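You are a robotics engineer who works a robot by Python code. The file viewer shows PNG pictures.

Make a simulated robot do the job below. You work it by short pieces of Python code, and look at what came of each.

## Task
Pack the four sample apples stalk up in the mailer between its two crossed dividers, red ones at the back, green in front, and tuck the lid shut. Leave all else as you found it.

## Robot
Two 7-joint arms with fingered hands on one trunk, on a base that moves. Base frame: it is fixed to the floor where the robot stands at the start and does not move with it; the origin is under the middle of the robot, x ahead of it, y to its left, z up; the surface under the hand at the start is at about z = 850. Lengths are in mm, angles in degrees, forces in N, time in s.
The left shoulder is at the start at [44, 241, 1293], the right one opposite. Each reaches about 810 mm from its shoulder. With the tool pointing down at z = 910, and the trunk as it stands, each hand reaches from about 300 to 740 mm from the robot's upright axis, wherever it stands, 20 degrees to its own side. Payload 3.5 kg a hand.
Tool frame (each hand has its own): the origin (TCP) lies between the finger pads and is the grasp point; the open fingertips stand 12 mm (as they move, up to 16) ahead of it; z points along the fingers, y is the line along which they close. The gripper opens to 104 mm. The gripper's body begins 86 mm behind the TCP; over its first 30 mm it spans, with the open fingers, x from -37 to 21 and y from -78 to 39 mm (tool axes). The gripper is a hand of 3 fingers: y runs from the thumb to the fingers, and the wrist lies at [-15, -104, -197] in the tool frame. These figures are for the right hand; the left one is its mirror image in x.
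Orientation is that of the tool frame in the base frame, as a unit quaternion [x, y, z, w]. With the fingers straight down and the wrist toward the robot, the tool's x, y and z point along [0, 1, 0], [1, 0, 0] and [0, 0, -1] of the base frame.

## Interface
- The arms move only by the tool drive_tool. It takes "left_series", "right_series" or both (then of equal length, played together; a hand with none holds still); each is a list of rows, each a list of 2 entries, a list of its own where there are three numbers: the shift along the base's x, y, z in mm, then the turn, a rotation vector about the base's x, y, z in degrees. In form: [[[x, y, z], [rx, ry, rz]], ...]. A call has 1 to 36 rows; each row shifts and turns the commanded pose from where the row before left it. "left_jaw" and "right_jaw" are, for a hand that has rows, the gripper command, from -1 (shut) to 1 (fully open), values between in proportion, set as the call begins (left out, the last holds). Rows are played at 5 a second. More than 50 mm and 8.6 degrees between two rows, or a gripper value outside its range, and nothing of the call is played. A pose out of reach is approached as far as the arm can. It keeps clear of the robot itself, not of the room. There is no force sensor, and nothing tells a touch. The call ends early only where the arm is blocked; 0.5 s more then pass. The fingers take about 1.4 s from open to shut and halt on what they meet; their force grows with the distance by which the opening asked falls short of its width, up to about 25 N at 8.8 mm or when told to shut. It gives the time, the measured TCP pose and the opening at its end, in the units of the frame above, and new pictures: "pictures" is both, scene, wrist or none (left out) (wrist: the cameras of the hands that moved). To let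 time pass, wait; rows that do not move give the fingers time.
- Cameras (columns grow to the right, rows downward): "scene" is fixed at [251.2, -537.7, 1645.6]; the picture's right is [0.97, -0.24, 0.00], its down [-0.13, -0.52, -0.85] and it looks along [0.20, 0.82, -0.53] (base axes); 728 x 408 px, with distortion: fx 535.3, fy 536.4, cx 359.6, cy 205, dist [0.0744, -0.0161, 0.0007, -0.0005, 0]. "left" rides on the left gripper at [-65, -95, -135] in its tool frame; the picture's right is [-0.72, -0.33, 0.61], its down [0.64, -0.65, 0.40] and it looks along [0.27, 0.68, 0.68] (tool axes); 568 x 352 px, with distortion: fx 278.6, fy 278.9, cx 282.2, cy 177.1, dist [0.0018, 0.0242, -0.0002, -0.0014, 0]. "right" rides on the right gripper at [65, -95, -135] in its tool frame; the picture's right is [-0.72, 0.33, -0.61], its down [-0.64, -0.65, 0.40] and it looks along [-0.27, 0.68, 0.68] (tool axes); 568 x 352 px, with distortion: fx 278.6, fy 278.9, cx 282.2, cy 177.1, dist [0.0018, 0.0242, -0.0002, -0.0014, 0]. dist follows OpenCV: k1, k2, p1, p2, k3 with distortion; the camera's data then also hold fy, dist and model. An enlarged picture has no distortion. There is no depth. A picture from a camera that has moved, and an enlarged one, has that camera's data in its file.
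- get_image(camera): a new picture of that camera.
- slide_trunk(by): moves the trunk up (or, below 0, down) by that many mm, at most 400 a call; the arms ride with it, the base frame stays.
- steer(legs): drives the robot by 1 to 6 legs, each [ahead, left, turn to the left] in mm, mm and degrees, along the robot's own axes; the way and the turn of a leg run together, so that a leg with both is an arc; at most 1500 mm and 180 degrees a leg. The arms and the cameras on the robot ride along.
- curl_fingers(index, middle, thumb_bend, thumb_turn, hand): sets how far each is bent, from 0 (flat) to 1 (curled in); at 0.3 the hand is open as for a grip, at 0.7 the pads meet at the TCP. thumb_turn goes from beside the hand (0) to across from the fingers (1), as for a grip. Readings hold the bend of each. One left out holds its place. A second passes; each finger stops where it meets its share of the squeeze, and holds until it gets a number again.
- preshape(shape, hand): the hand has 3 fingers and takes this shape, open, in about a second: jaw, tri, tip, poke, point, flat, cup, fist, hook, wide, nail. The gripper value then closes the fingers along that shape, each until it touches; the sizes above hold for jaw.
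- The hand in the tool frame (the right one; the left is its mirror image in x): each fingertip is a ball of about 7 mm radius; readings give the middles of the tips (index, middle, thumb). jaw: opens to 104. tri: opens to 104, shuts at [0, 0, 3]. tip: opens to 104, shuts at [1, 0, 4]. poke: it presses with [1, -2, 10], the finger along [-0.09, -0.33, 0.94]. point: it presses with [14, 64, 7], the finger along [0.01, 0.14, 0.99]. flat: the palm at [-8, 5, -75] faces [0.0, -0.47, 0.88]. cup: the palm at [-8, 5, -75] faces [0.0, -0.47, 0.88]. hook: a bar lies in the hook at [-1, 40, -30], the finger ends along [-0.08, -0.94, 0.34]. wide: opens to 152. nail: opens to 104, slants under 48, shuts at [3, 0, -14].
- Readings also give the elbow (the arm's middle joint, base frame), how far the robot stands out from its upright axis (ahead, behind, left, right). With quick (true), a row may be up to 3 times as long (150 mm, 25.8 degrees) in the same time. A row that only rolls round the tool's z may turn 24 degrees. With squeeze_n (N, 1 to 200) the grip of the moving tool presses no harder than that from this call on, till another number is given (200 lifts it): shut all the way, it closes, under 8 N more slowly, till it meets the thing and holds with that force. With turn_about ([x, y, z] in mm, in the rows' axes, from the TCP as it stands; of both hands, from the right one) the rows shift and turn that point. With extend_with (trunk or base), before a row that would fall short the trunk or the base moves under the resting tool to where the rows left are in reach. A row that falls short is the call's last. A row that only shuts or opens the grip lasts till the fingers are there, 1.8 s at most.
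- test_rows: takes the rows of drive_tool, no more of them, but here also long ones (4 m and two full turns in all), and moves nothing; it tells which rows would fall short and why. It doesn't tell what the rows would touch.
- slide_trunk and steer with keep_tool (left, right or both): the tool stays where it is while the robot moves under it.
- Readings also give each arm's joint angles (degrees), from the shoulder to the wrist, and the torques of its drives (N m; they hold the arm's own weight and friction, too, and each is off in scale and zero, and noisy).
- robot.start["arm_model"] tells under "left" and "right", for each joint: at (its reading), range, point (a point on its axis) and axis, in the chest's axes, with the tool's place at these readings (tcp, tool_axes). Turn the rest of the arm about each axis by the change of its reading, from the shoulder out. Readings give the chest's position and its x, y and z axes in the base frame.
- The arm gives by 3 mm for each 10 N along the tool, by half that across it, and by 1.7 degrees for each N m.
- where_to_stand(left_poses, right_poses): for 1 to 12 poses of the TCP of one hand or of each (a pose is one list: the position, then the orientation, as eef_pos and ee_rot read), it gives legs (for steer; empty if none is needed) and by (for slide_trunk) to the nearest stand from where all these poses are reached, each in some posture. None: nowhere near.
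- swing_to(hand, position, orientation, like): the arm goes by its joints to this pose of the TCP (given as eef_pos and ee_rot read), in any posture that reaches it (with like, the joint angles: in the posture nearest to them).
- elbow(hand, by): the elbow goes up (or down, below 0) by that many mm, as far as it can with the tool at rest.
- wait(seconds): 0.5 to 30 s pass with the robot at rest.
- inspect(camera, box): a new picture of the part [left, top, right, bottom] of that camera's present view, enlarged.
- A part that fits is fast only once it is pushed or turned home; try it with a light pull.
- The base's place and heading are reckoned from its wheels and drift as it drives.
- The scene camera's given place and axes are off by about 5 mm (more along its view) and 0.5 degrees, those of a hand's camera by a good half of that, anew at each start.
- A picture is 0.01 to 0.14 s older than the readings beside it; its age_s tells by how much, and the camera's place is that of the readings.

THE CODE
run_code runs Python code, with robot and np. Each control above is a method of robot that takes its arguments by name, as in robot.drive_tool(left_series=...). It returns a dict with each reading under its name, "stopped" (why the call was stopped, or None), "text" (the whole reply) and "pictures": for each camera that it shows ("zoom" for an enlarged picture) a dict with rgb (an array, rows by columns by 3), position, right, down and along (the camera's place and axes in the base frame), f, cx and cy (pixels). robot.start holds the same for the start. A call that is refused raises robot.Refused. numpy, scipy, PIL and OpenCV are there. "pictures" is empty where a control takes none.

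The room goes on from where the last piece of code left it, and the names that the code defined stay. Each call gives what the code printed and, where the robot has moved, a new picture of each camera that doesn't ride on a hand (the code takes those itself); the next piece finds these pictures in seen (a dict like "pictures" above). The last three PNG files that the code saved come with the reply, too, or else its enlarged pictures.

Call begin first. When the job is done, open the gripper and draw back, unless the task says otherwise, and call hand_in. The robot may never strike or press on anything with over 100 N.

Request:
begin()

```text
The code runs in /workdir/runs/start0.
time: 0.0
left_eef_pos: [379.2, 281.9, 1041.1]
left_ee_rot: [0.707, 0.707, 0.0, 0.001]
left_gripper_width: 103.8
left_shape: jaw
left_bend: [0.3, 0.3, 0.3, 0.97]
left_fingertips: [[-6.1, 57.2, 2.7], [10.8, 59.2, 3.4], [-0.5, -58.9, 1.5]]
left_joint angles: [11.0, 37.0, -1.2, 141.9, 31.6, -103.3, 29.8]
left_joint torques: [7.07, 6.31, 2.11, 2.61, -0.28, 0.45, 0.06]
left_elbow: [104.6, 421.5, 1057.3]
right_eef_pos: [468.1, -59.3, 1072.3]
right_ee_rot: [0.707, 0.707, 0.0, 0.0]
right_gripper_width: 103.6
right_shape: jaw
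right_bend: [0.3, 0.3, 0.3, 0.97]
right_fingertips: [[5.9, 58.2, 3.2], [-11.3, 58.3, 4.2], [-0.3, -59.0, 1.7]]
right_joint angles: [37.0, -6.3, -29.5, 114.7, -8.1, -114.2, 25.9]
right_joint torques: [10.98, -3.37, 0.98, 3.16, -0.16, 0.37, 0.17]
right_elbow: [228.0, -193.6, 1054.1]
trunk travel left (down, up): [-388.0, 366.0]
robot x, y, heading: [-0.9, 1.0, 0.2]
stands out: [545.0, 240.0, 494.0, 299.0]
chest position: [24.1, 1.2, 1294.9]
chest axes: [[0.9977, 0.0, -0.0678], [0.0, 1.0, 0.0], [0.0678, 0.0, 0.9977]]
at 0 s; pictures: scene
```

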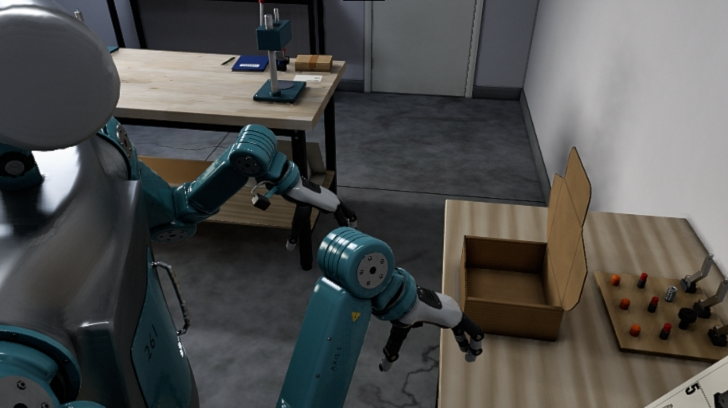

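```python
from PIL import Image
import json
print({k:v for k,v in robot.start.items() if k not in('pictures','text')})
def save(p,name,scale=2):
    im=Image.fromarray(p['rgb']); 
    if scale!=1: im=im.resize((int(im.width*scale),int(im.height*scale)),Image.LANCZOS)
    im.save(name)
P={}
for c in ['scene','left','right']:
    r=robot.get_image(camera=c); p=r['pictures'][c]; P[c]=p
    save(p,c+'.png'); print({k:v for k,v in p.items() if k!='rgb'})
```

```text
{'stopped': None, 'time': 0.0, 'left_eef_pos': [379.2, 281.9, 1041.1], 'left_ee_rot': [0.707, 0.707, 0.0, 0.001], 'left_gripper_width': 103.8, 'left_shape': 'jaw', 'left_bend': [0.3, 0.3, 0.3, 0.97], 'left_fingertips': [[-6.1, 57.2, 2.7], [10.8, 59.2, 3.4], [-0.5, -58.9, 1.5]], 'left_joint angles': [11.0, 37.0, -1.2, 141.9, 31.6, -103.3, 29.8], 'left_joint torques': [7.07, 6.31, 2.11, 2.61, -0.28, 0.45, 0.06], 'left_elbow': [104.6, 421.5, 1057.3], 'right_eef_pos': [468.1, -59.3, 1072.3], 'right_ee_rot': [0.707, 0.707, 0.0, 0.0], 'right_gripper_width': 103.6, 'right_shape': 'jaw', 'right_bend': [0.3, 0.3, 0.3, 0.97], 'right_fingertips': [[5.9, 58.2, 3.2], [-11.3, 58.3, 4.2], [-0.3, -59.0, 1.7]], 'right_joint angles': [37.0, -6.3, -29.5, 114.7, -8.1, -114.2, 25.9], 'right_joint torques': [10.98, -3.37, 0.98, 3.16, -0.16, 0.37, 0.17], 'right_elbow': [228.0, -193.6, 1054.1], 'trunk travel left (down, up)': [-388.0, 366.0], 'robot x, y, heading': [-0.9, 1.0, 0.2], 'stands out': [545.0, 240.0, 494.0, 299.0], 'chest position': [24.1, 1.2, 1294.9], 'chest axes': [[0.9977, 0.0, -0.0678], [0.0, 1.0, 0.0], [0.0678, 0.0, 0.9977]], 'arm_model': {'left': {'at': [10.97, 36.95, -1.2, 141.91, 31.65, -103.34, 29.79], 'range': [[-66.0, 170.0], [-23.0, 147.0], [-147.0, 147.0], [2.0, 144.0], [-164.0, 164.0], [-115.0, 115.0], [-172.0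, 172.0]], 'point': [[20.0, 173.5, 0.0], [20.0, 240.5, 0.0], [33.8, 294.9, -71.0], [94.1, 421.3, -231.5], [162.5, 388.5, -176.6], [254.7, 297.0, -38.9], [290.8, 297.0, -80.5]], 'axis': [[0.0, -1.0, 0.0], [0.9817, 0.0, 0.1903], [-0.1521, -0.6011, 0.7845], [0.0938, -0.799, -0.594], [-0.4873, 0.4834, -0.7272], [-0.3757, -0.8678, -0.3252], [-0.6546, 0.0001, 0.756]], 'slides': [False, False, False, False, False, False, False], 'tcp': [372.3, 281.9, -228.6], 'tool_axes': [[0.0001, 1.0, -0.0001], [0.9977, -0.0001, 0.0678], [0.0678, -0.0001, -0.9977]]}, 'right': {'at': [36.99, -6.29, -29.51, 114.71, -8.09, -114.19, 25.93], 'range': [[-66.0, 170.0], [-23.0, 147.0], [-147.0, 147.0], [2.0, 144.0], [-164.0, 164.0], [-115.0, 115.0], [-172.0, 172.0]], 'point': [[20.0, -173.5, 0.0], [20.0, -240.5, 0.0], [74.1, -230.6, -71.8], [219.4, -193.4, -223.2], [274.3, -149.1, -161.6], [341.0, -73.6, -1.3], [377.0, -73.6, -42.9]], 'axis': [[0.0, -1.0, 0.0], [-0.7987, 0.0, -0.6017], [0.5981, 0.1096, -0.7939], [0.4509, -0.865, 0.2202], [0.352, 0.399, 0.8467], [0.331, -0.8992, 0.2862], [0.6544, 0.0002, -0.7561]], 'slides': [False, False, False, False, False, False, False], 'tcp': [458.5, -58.4, -191.1], 'tool_axes': [[-0.0003, 1.0, 0.0], [0.9977, 0.0003, 0.0676], [0.0676, 0.0, -0.9977]]}}}
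{'position': array([ 251.2, -537.7, 1645.6]), 'right': array([ 0.9717, -0.2363,  0.    ]), 'down': array([-0.1259, -0.5176, -0.8463]), 'along': array([ 0.2   ,  0.8223, -0.5327]), 'f': 535.3, 'cx': 359.6, 'cy': 205.0, 'fy': 536.4, 'dist': array([ 0.0744, -0.0161,  0.0007, -0.0005,  0.    ]), 'model': 'radial', 'age_s': 0.085}
{'position': array([ 285. ,  216.7, 1174.9]), 'right': array([-0.326 , -0.7188, -0.6141]), 'down': array([-0.6524,  0.6412, -0.4042]), 'along': array([ 0.6842,  0.2689, -0.6779]), 'f': 278.6, 'cx': 282.2, 'cy': 177.1, 'fy': 278.9, 'dist': array([ 0.0018,  0.0242, -0.0002, -0.0014,  0.    ]), 'model': 'radial', 'age_s': 0.044}
{'position': array([ 372.4,    6.5, 1207.1]), 'right': array([ 0.327 , -0.7187,  0.6136]), 'down': array([-0.6523, -0.6415, -0.4037]), 'along': array([ 0.6838, -0.2683, -0.6785]), 'f': 278.6, 'cx': 282.2, 'cy': 177.1, 'fy': 278.9, 'dist': array([ 0.0018,  0.0242, -0.0002, -0.0014,  0.    ]), 'model': 'radial', 'age_s': 0.024}
at 0 s; pictures: scene.png, left.png, right.png
```

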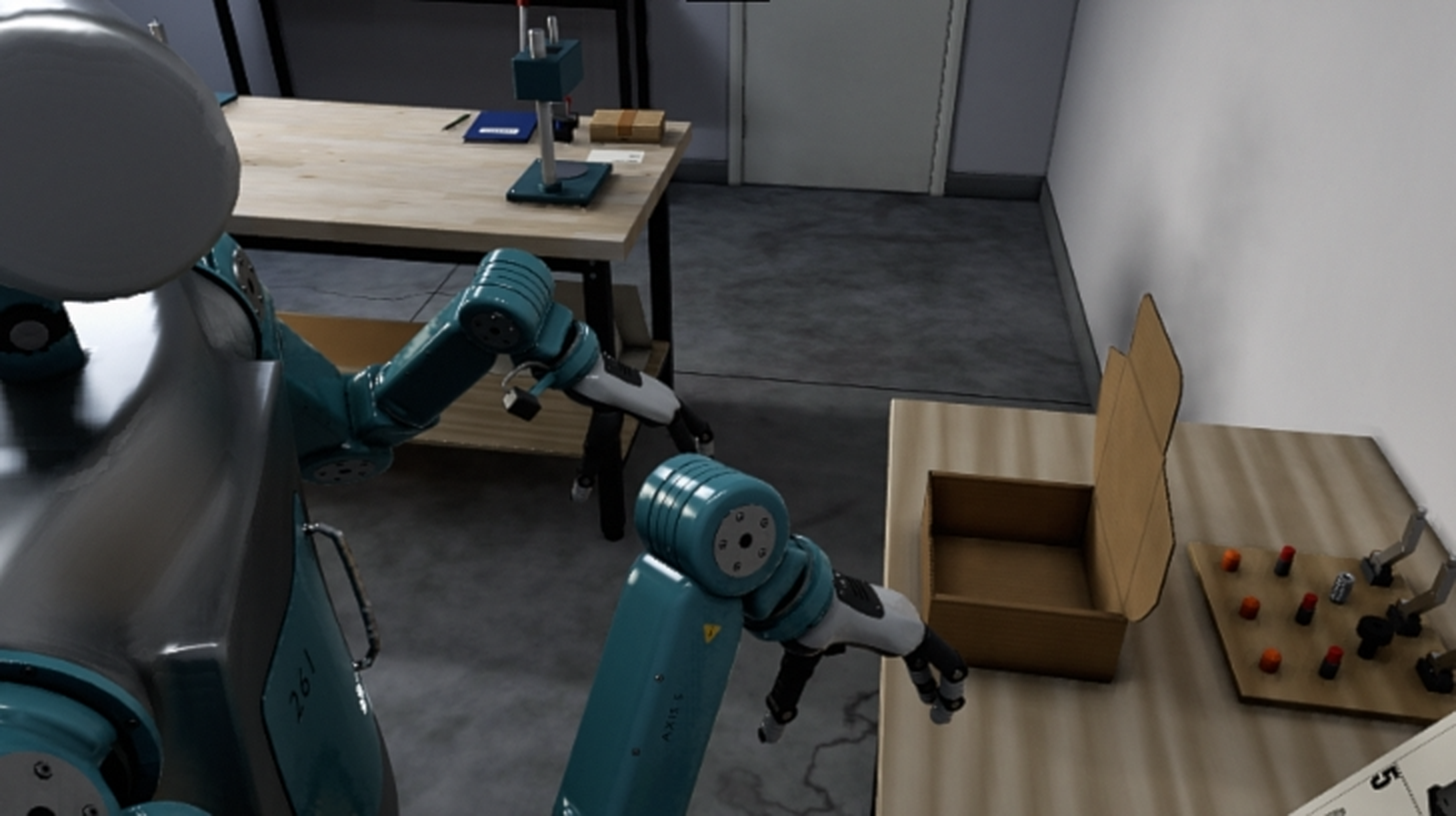

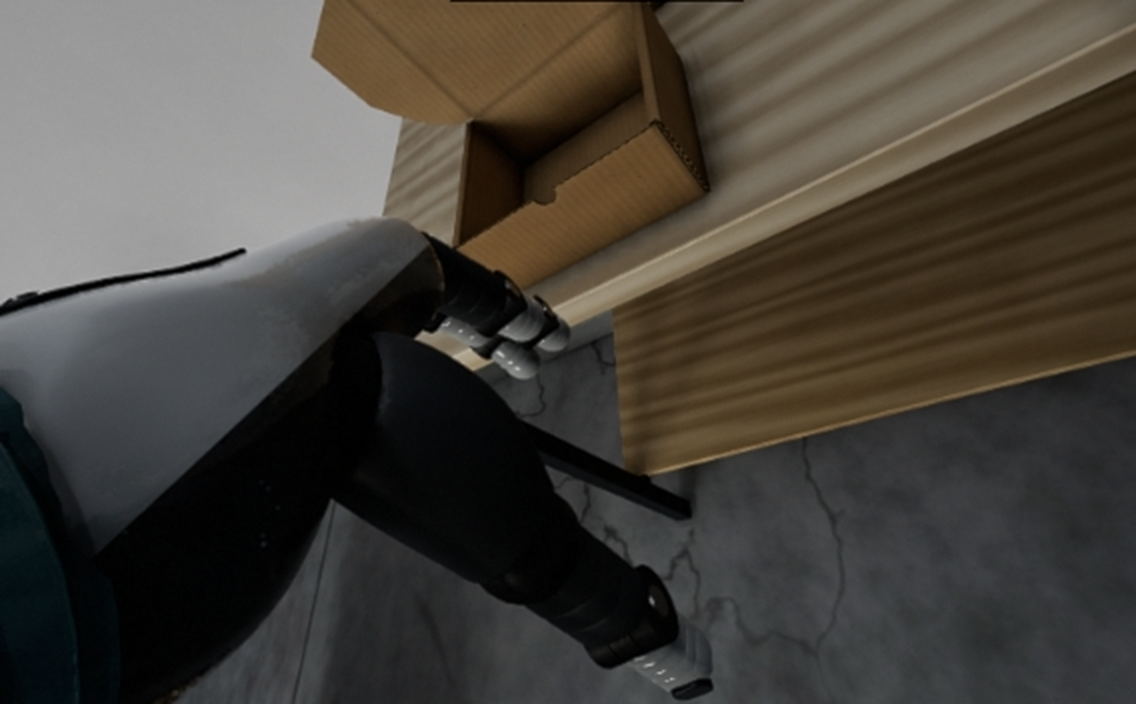

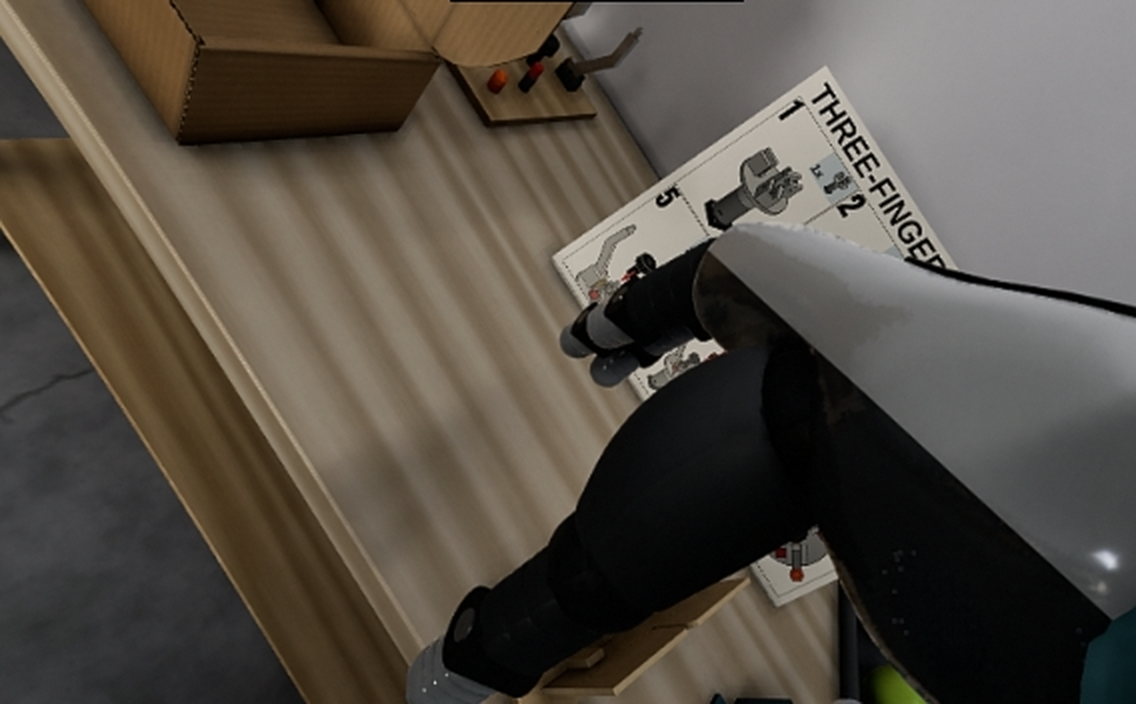

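```python
import cv2
from scipy.spatial.transform import Rotation as Rot
S={}
def upd(r):
    for k,v in r.items():
        if k not in ('pictures','text'): S[k]=v
    return r
upd(robot.start)
def pos(h): return np.array(S[h+'_eef_pos'],float)
def rot(h): return Rot.from_quat(S[h+'_ee_rot'])
R0=Rot.from_matrix(np.array([[0,1,0],[1,0,0],[0,0,-1]]).T)
def RV(x,y,z): return Rot.from_rotvec([x,y,z],degrees=True)
def rows_between(p0,r0,p1,r1,step=40,astep=7,n=None):
    d=np.array(p1,float)-p0; rv=(r1*r0.inv()).as_rotvec(degrees=True)
    if n is None: n=int(max(1,np.ceil(np.linalg.norm(d)/step),np.ceil(np.linalg.norm(rv)/astep)))
    return [[(d/n).tolist(),(rv/n).tolist()] for _ in range(n)]
def st(h=None):
    for hh in ([h] if h else ['left','right']):
        print(hh,'pos',S[hh+'_eef_pos'],'rv',np.round((rot(hh)*R0.inv()).as_rotvec(degrees=True),1),'w',S[hh+'_gripper_width'],'q',S[hh+'_joint angles'],'stop',S['stopped'])
def move(h,p=None,r=None,step=40,astep=7,jaw=None,quiet=False,**kw):
    p0=pos(h); r0=rot(h)
    rows=rows_between(p0,r0,p0 if p is None else p,r0 if r is None else r,step,astep)
    for i in range(0,len(rows),36):
        a={h+'_series':rows[i:i+36]}
        if jaw is not None: a[h+'_jaw']=jaw
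        res=upd(robot.drive_tool(**a,**kw))
        if res['stopped']: print('STOPPED',res['stopped']); break
    if not quiet: st(h)
    return res
def test(h,p,r):
    rows=rows_between(pos(h),rot(h),p,r,45,8)
    res=robot.test_rows(**{h+'_series':rows}); print(res['text'])
PIC={}
def pic(c,name=None,scale=2):
    r=upd(robot.get_image(camera=c)); p=r['pictures'][c]; PIC[name or c]=p
    save(p,(name or c)+'.png',scale); return p
def zoom(c,box,name,scale=1):
    r=upd(robot.inspect(camera=c,box=list(box))); p=r['pictures']['zoom']; PIC[name]=p
    save(p,name+'.png',scale); return p
def Kd(p):
    K=np.array([[p['f'],0,p['cx']],[0,p.get('fy',p['f']),p['cy']],[0,0,1]],float)
    return K,np.array(p.get('dist',np.zeros(5)),float)
def ray(p,u,v):
    K,d=Kd(p); x,y=cv2.undistortPoints(np.array([[[u,v]]],float),K,d)[0,0]
    w=x*np.array(p['right'])+y*np.array(p['down'])+np.array(p['along']); return np.array(p['position'],float),w/np.linalg.norm(w)
def onz(p,u,v,z):
    o,w=ray(p,u,v); return o+w*(z-o[2])/w[2]
def proj(p,X):
    K,d=Kd(p); M=np.array([p['right'],p['down'],p['along']]); X=np.atleast_2d(np.array(X,float))
    c=(X-np.array(p['position']))@M.T
    return cv2.projectPoints(c,np.zeros(3),np.zeros(3),K,d)[0][:,0]
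def tri(*obs):
    A=np.zeros((3,3));b=np.zeros(3);L=[]
    for p,u,v in obs:
        o,w=ray(p,u,v); M=np.eye(3)-np.outer(w,w); A+=M;b+=M@o;L.append((o,M))
    X=np.linalg.solve(A,b); return X,[round(float(np.linalg.norm(M@(X-o))),1) for o,M in L]
np.set_printoptions(precision=1,suppress=True)
for n,(u,v) in dict(tabcorner=(892,400),boxFR=(1115,680),tabedge=(875,815),wall=(1372,437)).items(): print(n,onz(P['scene'],u/2,v/2,850))
test('right',[420,-250,1200],RV(0,0,-25)*R0)
```

```text
tabcorner [793.5 658.5 850. ]
boxFR [811.7 113.3 850. ]
tabedge [525.9  20.5 850. ]
wall [1366.7  424.2  850. ]
every row is in reach
right fingertips at the last pose, as now bent (base frame): [[476.0, -268.0, 1197.0], [470.0, -284.0, 1196.0], [367.0, -224.0, 1198.0]]
at 0 s; pictures: scene
```

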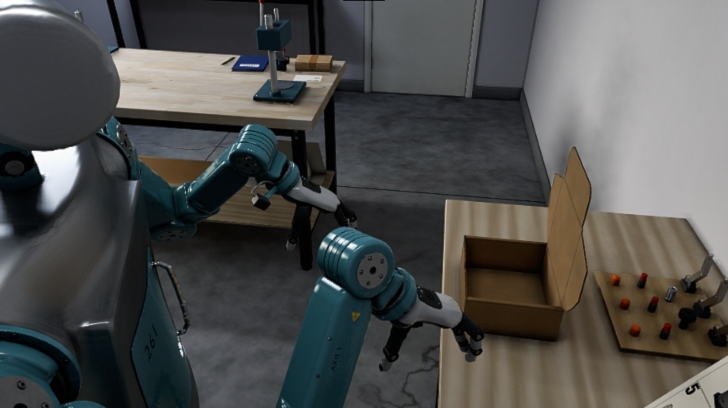

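```python
move('right',[400,-280,1200],RV(0,0,-30)*R0)
pic('right','r1')
```

```text
right pos [402.2, -280.2, 1199.9] rv [  0.2   0.  -29.8] w 103.6 q [132.3, 61.6, -108.1, 134.2, 77.1, -95.2, 98.1] stop None
at 4 s; pictures: scene, r1.png
```

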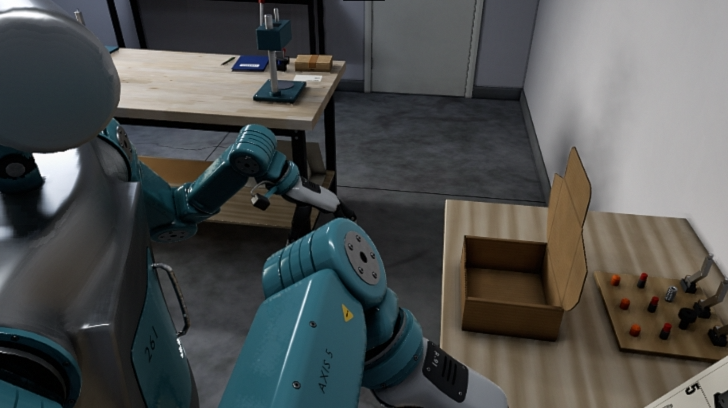

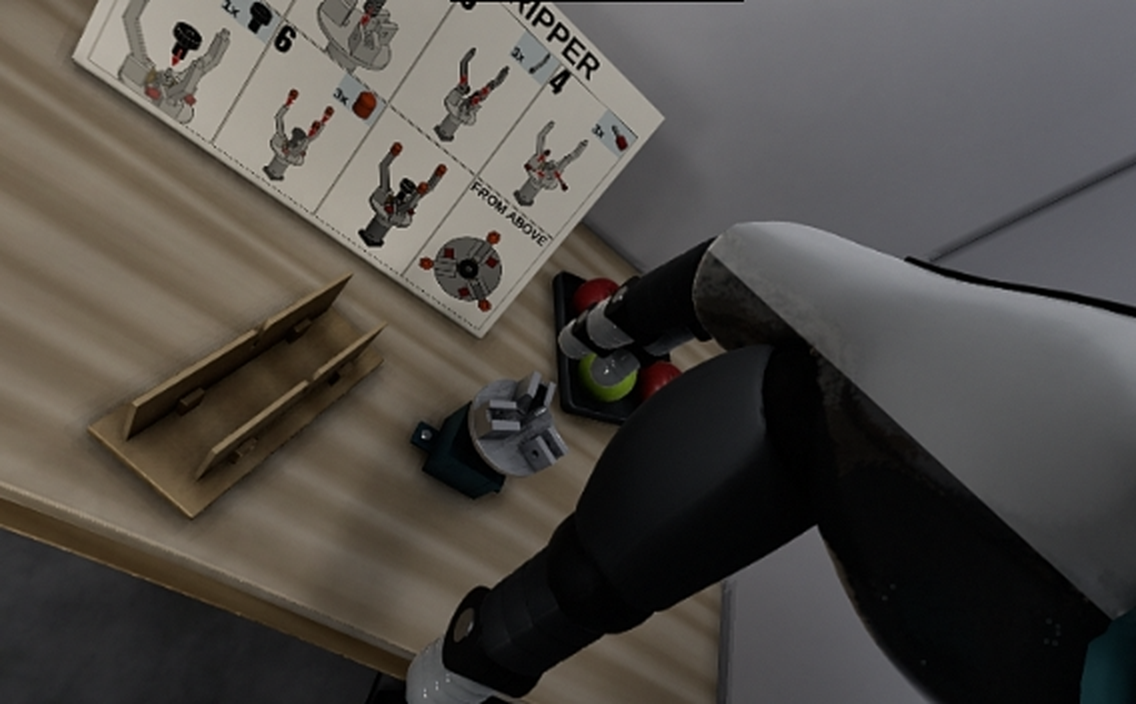

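```python
z=zoom('right',[20,110,220,280],'z_div')
move('right',[400,-380,1200],RV(0,0,-55)*R0)
pic('right','r2')
```

```text
right pos [399.8, -379.3, 1199.6] rv [ -0.1  -0.1 -55. ] w 103.6 q [131.9, 70.6, -110.8, 127.8, 73.1, -106.1, 103.9] stop None
at 5 s; pictures: scene, z_div.png, r2.png
```

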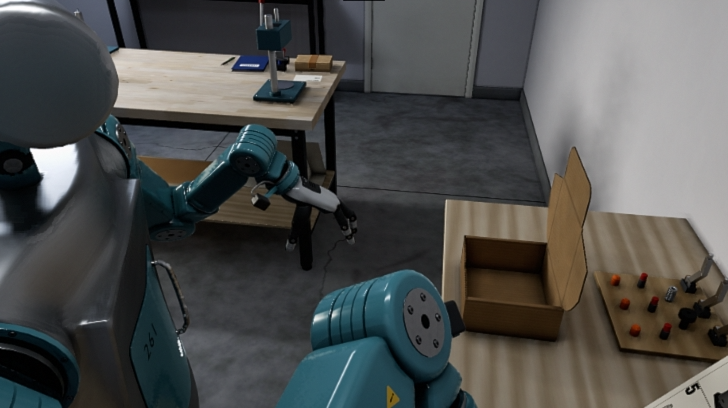

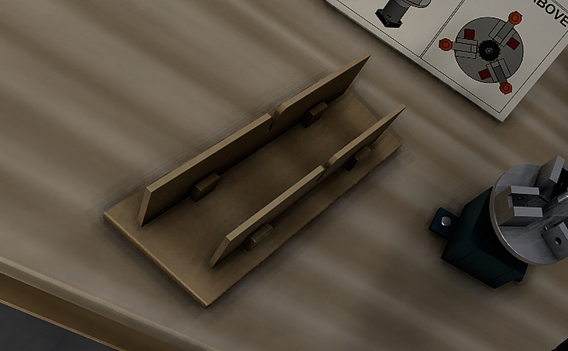

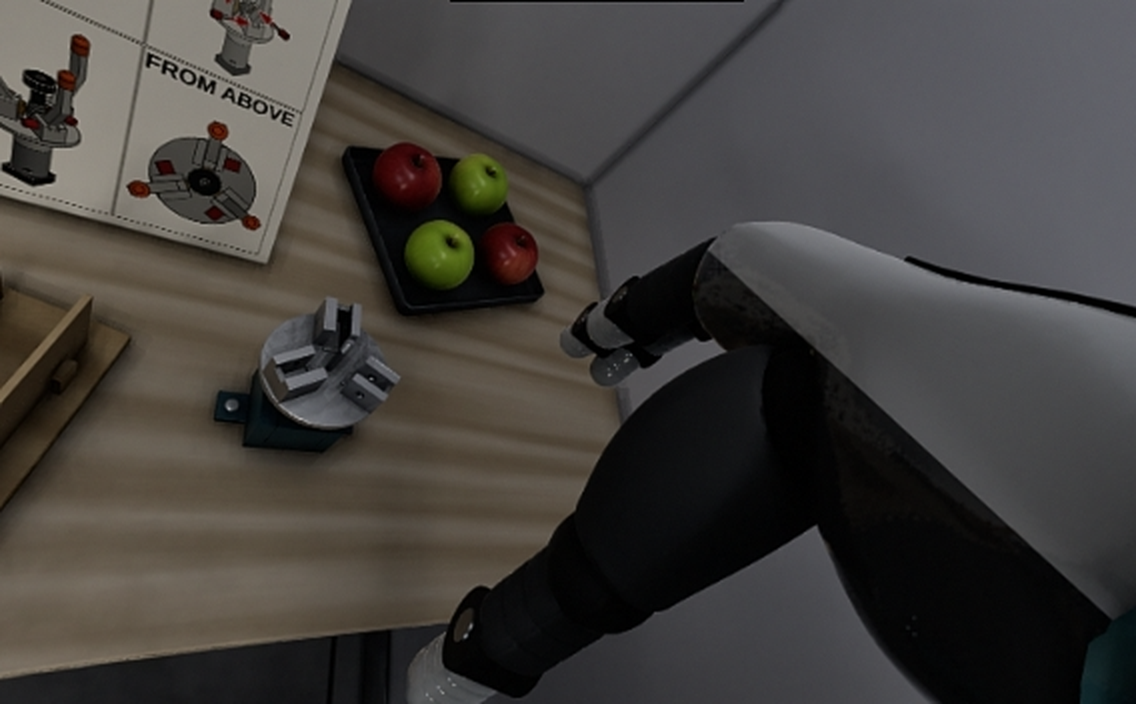

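```python
z=zoom('right',[160,55,290,165],'z_app',2)
p1,p2=PIC['r1'],PIC['r2']
print('table z check')
print('poster corner',tri((p1,483/2,337/2),(p2,268/2,263/2)))
print('rack corner',tri((p1,384/2,360/2),(p2,131/2,338/2)))
print('div top',tri((p1,385/2,323/2),(p2,90/2,297/2)))
print('green',tri((p1,607/2,374/2),(p2,439/2,255/2)))
for n,(u,v) in dict(R1=(407,176),G1=(479,184),G2=(439,255),R2=(509,253)).items(): print(n,onz(p2,u/2,v/2,890))
for n,(u,v) in dict(wallcorner=(588,187),e1=(0,676),e2=(420,625),side=(622,420),back=(336,62)).items(): print(n,onz(p2,u/2,v/2,850))
for n,(u,v) in dict(rackFL=(89,430),rackFR=(192,517),rackBR=(384,360),edge=(0,497),edge2=(400,660),poster=(72,60)).items(): print(n,onz(p1,u/2,v/2,850))
```

```text
table z check
poster corner (array([ 667.3, -460.8,  856.3]), [1.2, 1.2])
rack corner (array([ 607.7, -348.5,  860.4]), [0.9, 0.9])
div top (array([ 611.7, -324.9,  920.1]), [1.5, 1.5])
green (array([ 657.2, -634.4,  870.9]), [3.5, 3.5])
R1 [ 749.4 -619.6  890. ]
G1 [ 745.3 -717.8  890. ]
G2 [ 649.9 -618.3  890. ]
R2 [ 648.3 -717.   890. ]
wallcorner [ 785.1 -988.   850. ]
e1 [ 418.8 -254.3  850. ]
e2 [ 323.5 -481.2  850. ]
side [ 416.4 -825.   850. ]
back [ 939.1 -619.2  850. ]
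rackFL [ 508.8 -154.6  850. ]
rackFR [ 453.9 -224.2  850. ]
rackBR [ 612.4 -352.6  850. ]
edge [ 461.8 -126.5  850. ]
edge2 [ 351.3 -385.6  850. ]
poster [827.1 -69.7 850. ]
at 5 s; pictures: z_app.png
```

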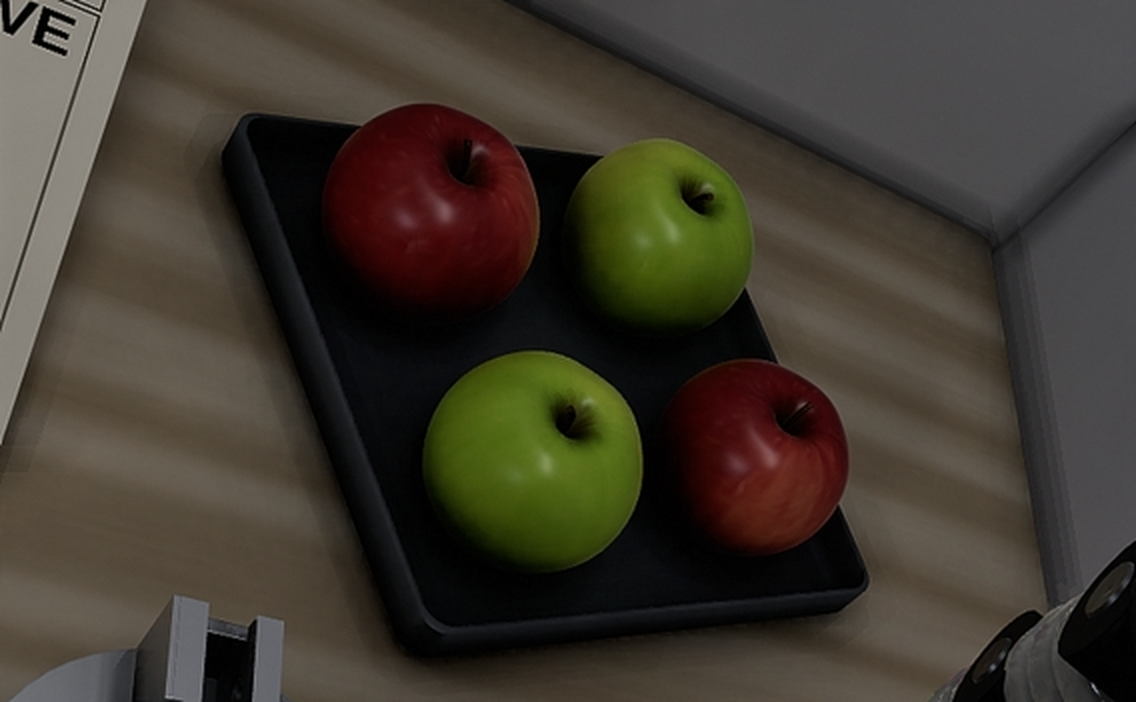

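```python
CAM={'right':dict(o=np.array([65,-95,-135.]),r=np.array([-0.72,0.33,-0.61]),d=np.array([-0.64,-0.65,0.40]),a=np.array([-0.27,0.68,0.68])),
     'left':dict(o=np.array([-65,-95,-135.]),r=np.array([-0.72,-0.33,0.61]),d=np.array([0.64,-0.65,0.40]),a=np.array([0.27,0.68,0.68]))}
def ori(yaw,pitch=0,roll=0): return RV(0,0,yaw)*RV(0,-pitch,0)*RV(roll,0,0)*R0
def fake(h,p,r):
    c=CAM[h]; return dict(position=np.array(p)+r.apply(c['o']),right=r.apply(c['r']),down=r.apply(c['d']),along=r.apply(c['a']),f=278.6,cx=282.2,cy=177.1)
for p,r in [([470,-420,1100],ori(15,25)),([450,-380,1080],ori(20,30)),([450,-380,1080],ori(30,25))]:
    f=fake('right',p,r); print(f['position'],proj(f,[[550,-250,900],[480,-200,900],[611,-325,920]])); test('right',p,r)
```

```text
[ 314.9 -394.3 1182.2] [[ 66.  193.7]
 [-51.2 175.9]
 [158.1 212.1]]
every row is in reach
right fingertips at the last pose, as now bent (base frame): [[520.0, -400.0, 1122.0], [525.0, -417.0, 1121.0], [418.0, -433.0, 1073.0]]
[ 287.  -370.1 1149.4] [[114.3 218.6]
 [ 18.8 199.1]
 [195.5 238.2]]
every row is in reach
right fingertips at the last pose, as now bent (base frame): [[496.0, -357.0, 1106.0], [503.0, -372.0, 1106.0], [402.0, -397.0, 1049.0]]
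[ 293.5 -395.3 1162.2] [[150.  212.4]
 [ 72.8 186.1]
 [221.3 239.6]]
every row is in reach
right fingertips at the last pose, as now bent (base frame): [[493.0, -348.0, 1102.0], [503.0, -362.0, 1101.0], [404.0, -406.0, 1053.0]]
at 5 s; pictures: scene
```

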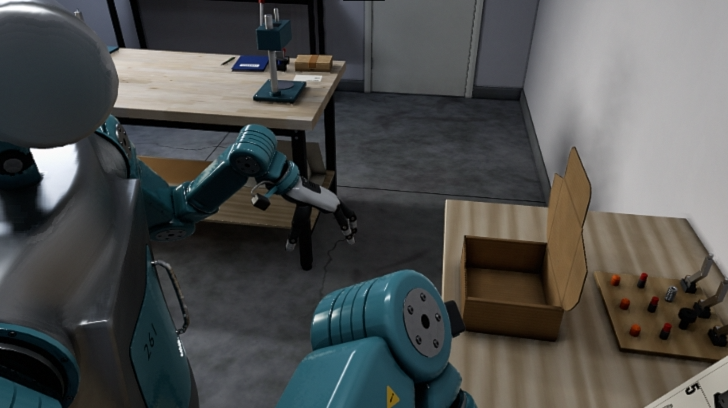

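```python
move('right',[470,-390,1070],ori(30,25))
p=pic('right','r3')
z=zoom('right',[30,110,290,270],'z_div2',2)
```

```text
right pos [469.3, -389.1, 1069.5] rv [  6.4 -24.2  29.2] w 103.6 q [112.1, 93.0, -123.9, 109.3, 121.4, -17.8, -42.2] stop None
at 8 s; pictures: scene, r3.png, z_div2.png
```

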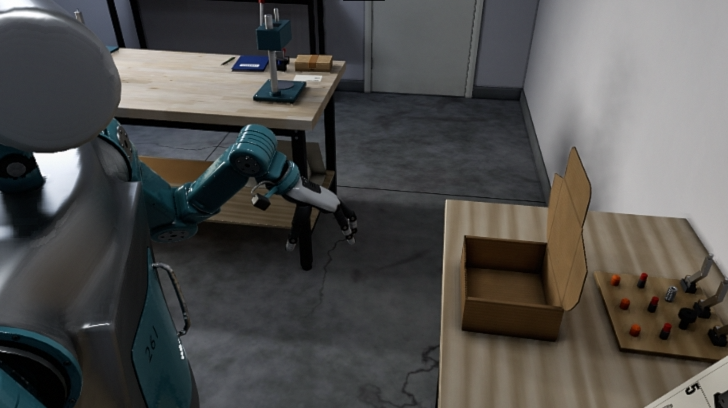

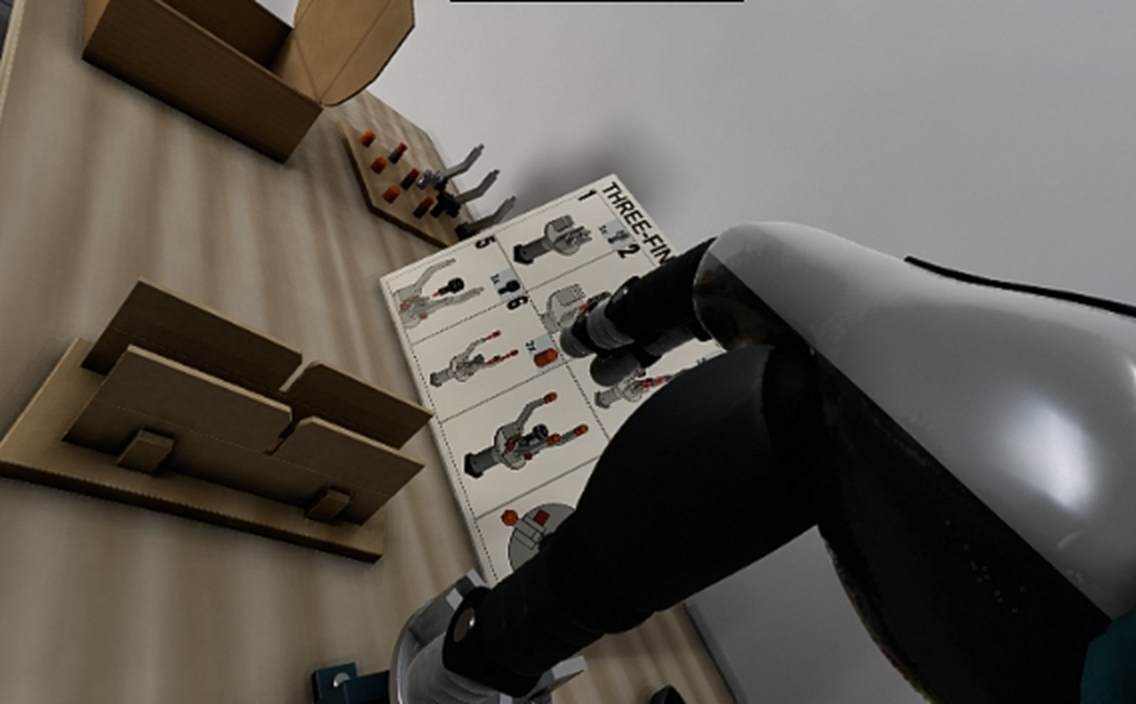

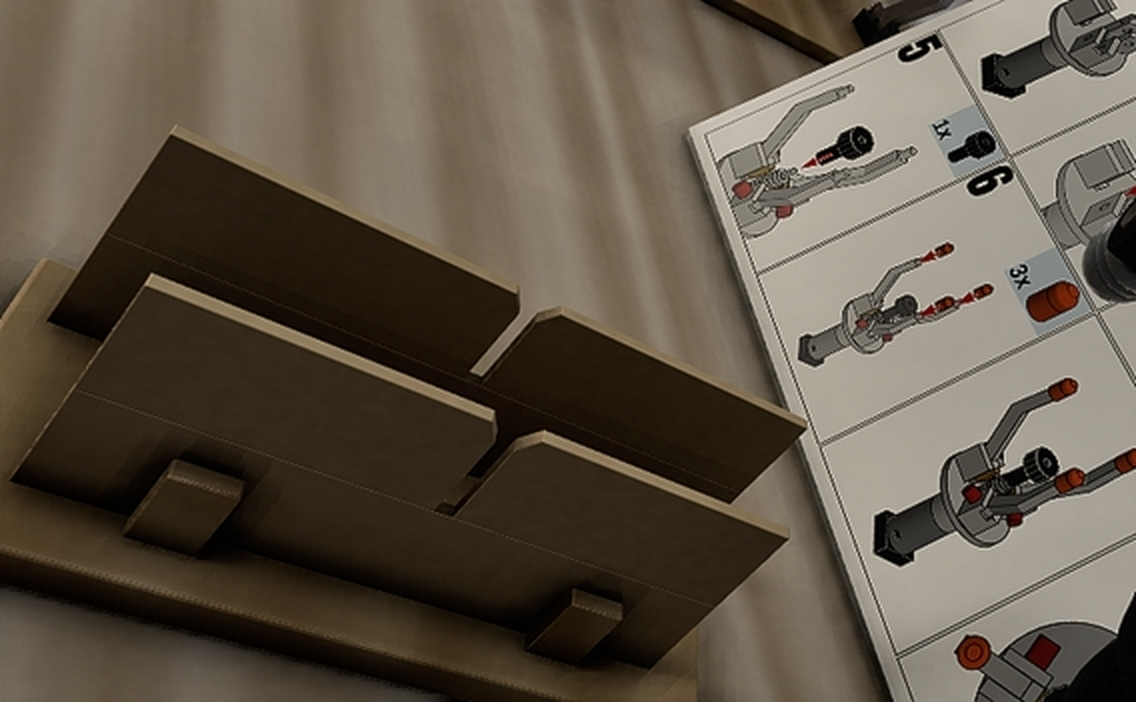

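```python
a,b=PIC['z_div'],PIC['z_div2']
print(a['rgb'].shape,b['rgb'].shape,{k:v for k,v in b.items() if k!='rgb'})
def h2(u,v): return (u+0.5)/2-0.5,(v+0.5)/2-0.5
D={}
for n,pa,pb in [('A_nt',(148,187),(175,128)),('A_ft',(369,55),(805,426)),('A_nb',(140,226),(48,320)),('B_nt',(227,238),(150,277)),('B_ft',(405,105),(788,532)),('B_nb',(213,267),(11,481))]:
    D[n],e=tri((a,*pa),(b,*h2(*pb))); print(n,D[n],e)
for k in 'AB':
    d=D[k+'_ft']-D[k+'_nt']; print(k,np.linalg.norm(d),np.degrees(np.arctan2(d[1],d[0])),D[k+'_nt']-D[k+'_nb'])
z=zoom('scene',[440,130,620,350],'z_box',2)
```

```text
(351, 568, 3) (351, 568, 3) {'position': array([ 312.9, -404.4, 1150.8]), 'right': array([ 0.4, -0.6,  0.7]), 'down': array([-0.1, -0.8, -0.6]), 'along': array([ 0.9,  0.2, -0.3]), 'f': 612.0, 'cx': 546.8, 'cy': 147.2, 'age_s': 0.043}
A_nt [ 504.7 -172.9  923. ] [1.1, 1.1]
A_ft [ 649.1 -292.3  922. ] [0.0, 0.0]
A_nb [ 503.2 -174.3  850.7] [1.1, 1.1]
B_nt [ 479.7 -219.5  922.9] [0.5, 0.5]
B_ft [ 609.8 -325.6  922.8] [0.3, 0.3]
B_nb [ 478.9 -221.9  851.2] [1.7, 1.7]
A 187.40092401294484 -39.56492981100973 [ 1.5  1.3 72.3]
B 167.9486545369507 -39.18077064395891 [ 0.7  2.4 71.7]
at 8 s; pictures: z_box.png
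```

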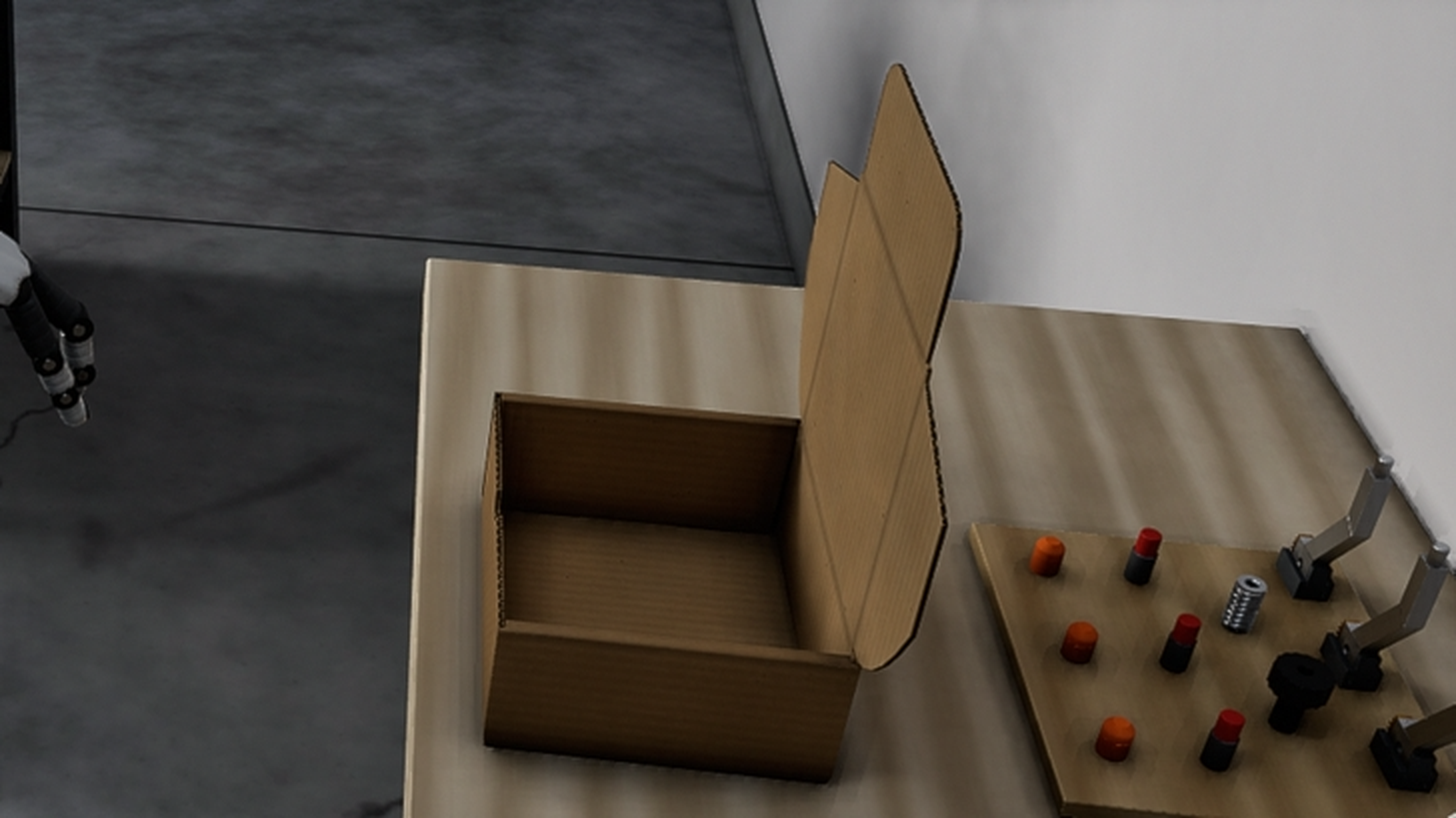

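```python
np.set_printoptions(precision=2,suppress=True)
tg=[[760,240,900],[850,200,1130],[650,180,850],[720,370,930]]
for p,r in [([480,330,1150],ori(10,10)),([480,330,1150],ori(15,15)),([500,330,1100],ori(20,20))]:
    f=fake('left',p,r); print(f['position'],proj(f,tg)); test('left',p,r)
```

```text
[ 376.07  245.67 1266.45] [[404.48 133.11]
 [338.24 -12.73]
 [488.42 171.42]
 [337.95 179.99]]
every row is in reach
left fingertips at the last pose, as now bent (base frame): [[539.0, 334.0, 1157.0], [537.0, 351.0, 1156.0], [424.0, 320.0, 1137.0]]
[ 374.44  234.42 1255.81] [[433.32 141.06]
 [370.69 -11.59]
 [523.91 187.3 ]
 [358.76 185.23]]
every row is in reach
left fingertips at the last pose, as now bent (base frame): [[538.0, 339.0, 1162.0], [534.0, 356.0, 1161.0], [427.0, 315.0, 1132.0]]
[ 394.96  222.6  1194.37] [[454.99 135.6 ]
 [386.49 -44.34]
 [563.82 193.59]
 [364.53 181.67]]
every row is in reach
left fingertips at the last pose, as now bent (base frame): [[555.0, 343.0, 1117.0], [551.0, 360.0, 1116.0], [450.0, 311.0, 1078.0]]
at 8 s; pictures: scene
```

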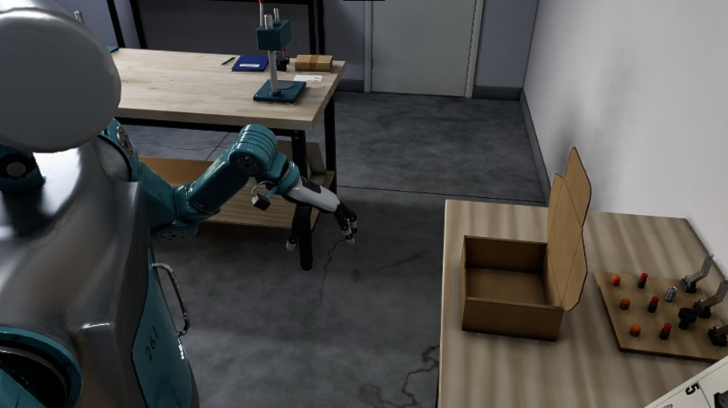

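```python
move('left',[540,340,1180],ori(15,30))
p=pic('left','l1',2)
z=zoom('left',[290,0,568,300],'z_l1',2)
```

```text
left pos [542.5, 340.5, 1181.5] rv [  3.9 -29.6  14.5] w 103.8 q [35.2, 34.9, -7.2, 125.5, 10.8, -89.0, 31.5] stop None
at 10 s; pictures: scene, l1.png, z_l1.png
```

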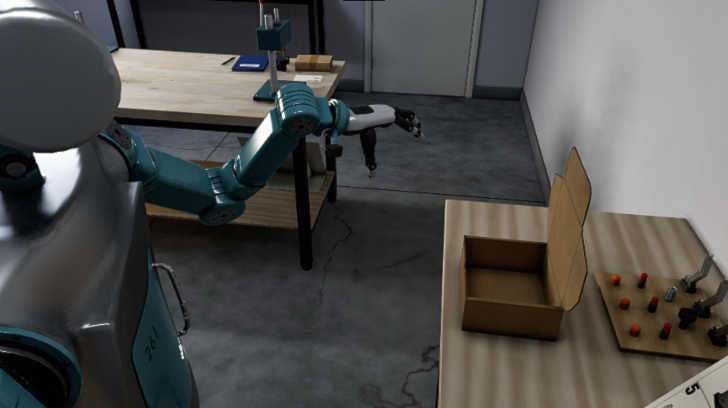

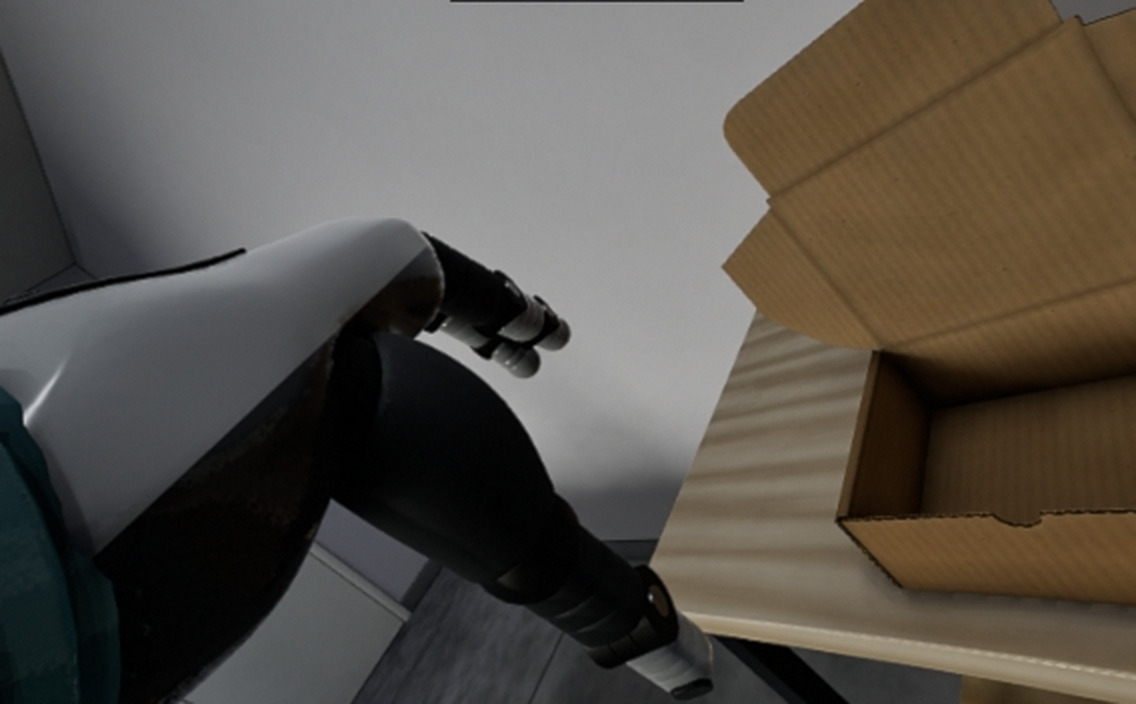

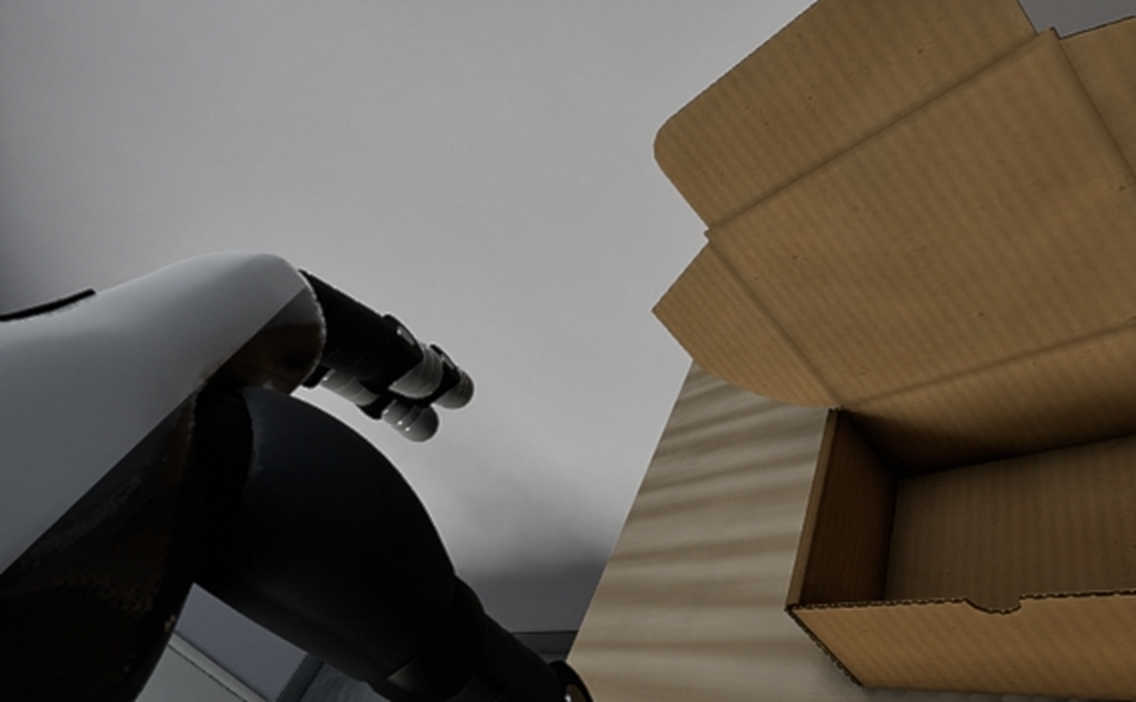

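```python
move('left',[520,330,1200],ori(-3,30))
p=pic('left','l2',2.5)
```

```text
left pos [517.3, 330.7, 1199.3] rv [ -0.6 -30.2  -2.7] w 103.8 q [30.7, 41.1, 3.4, 127.8, 35.1, -81.2, 20.2] stop None
at 11 s; pictures: scene, l2.png
```

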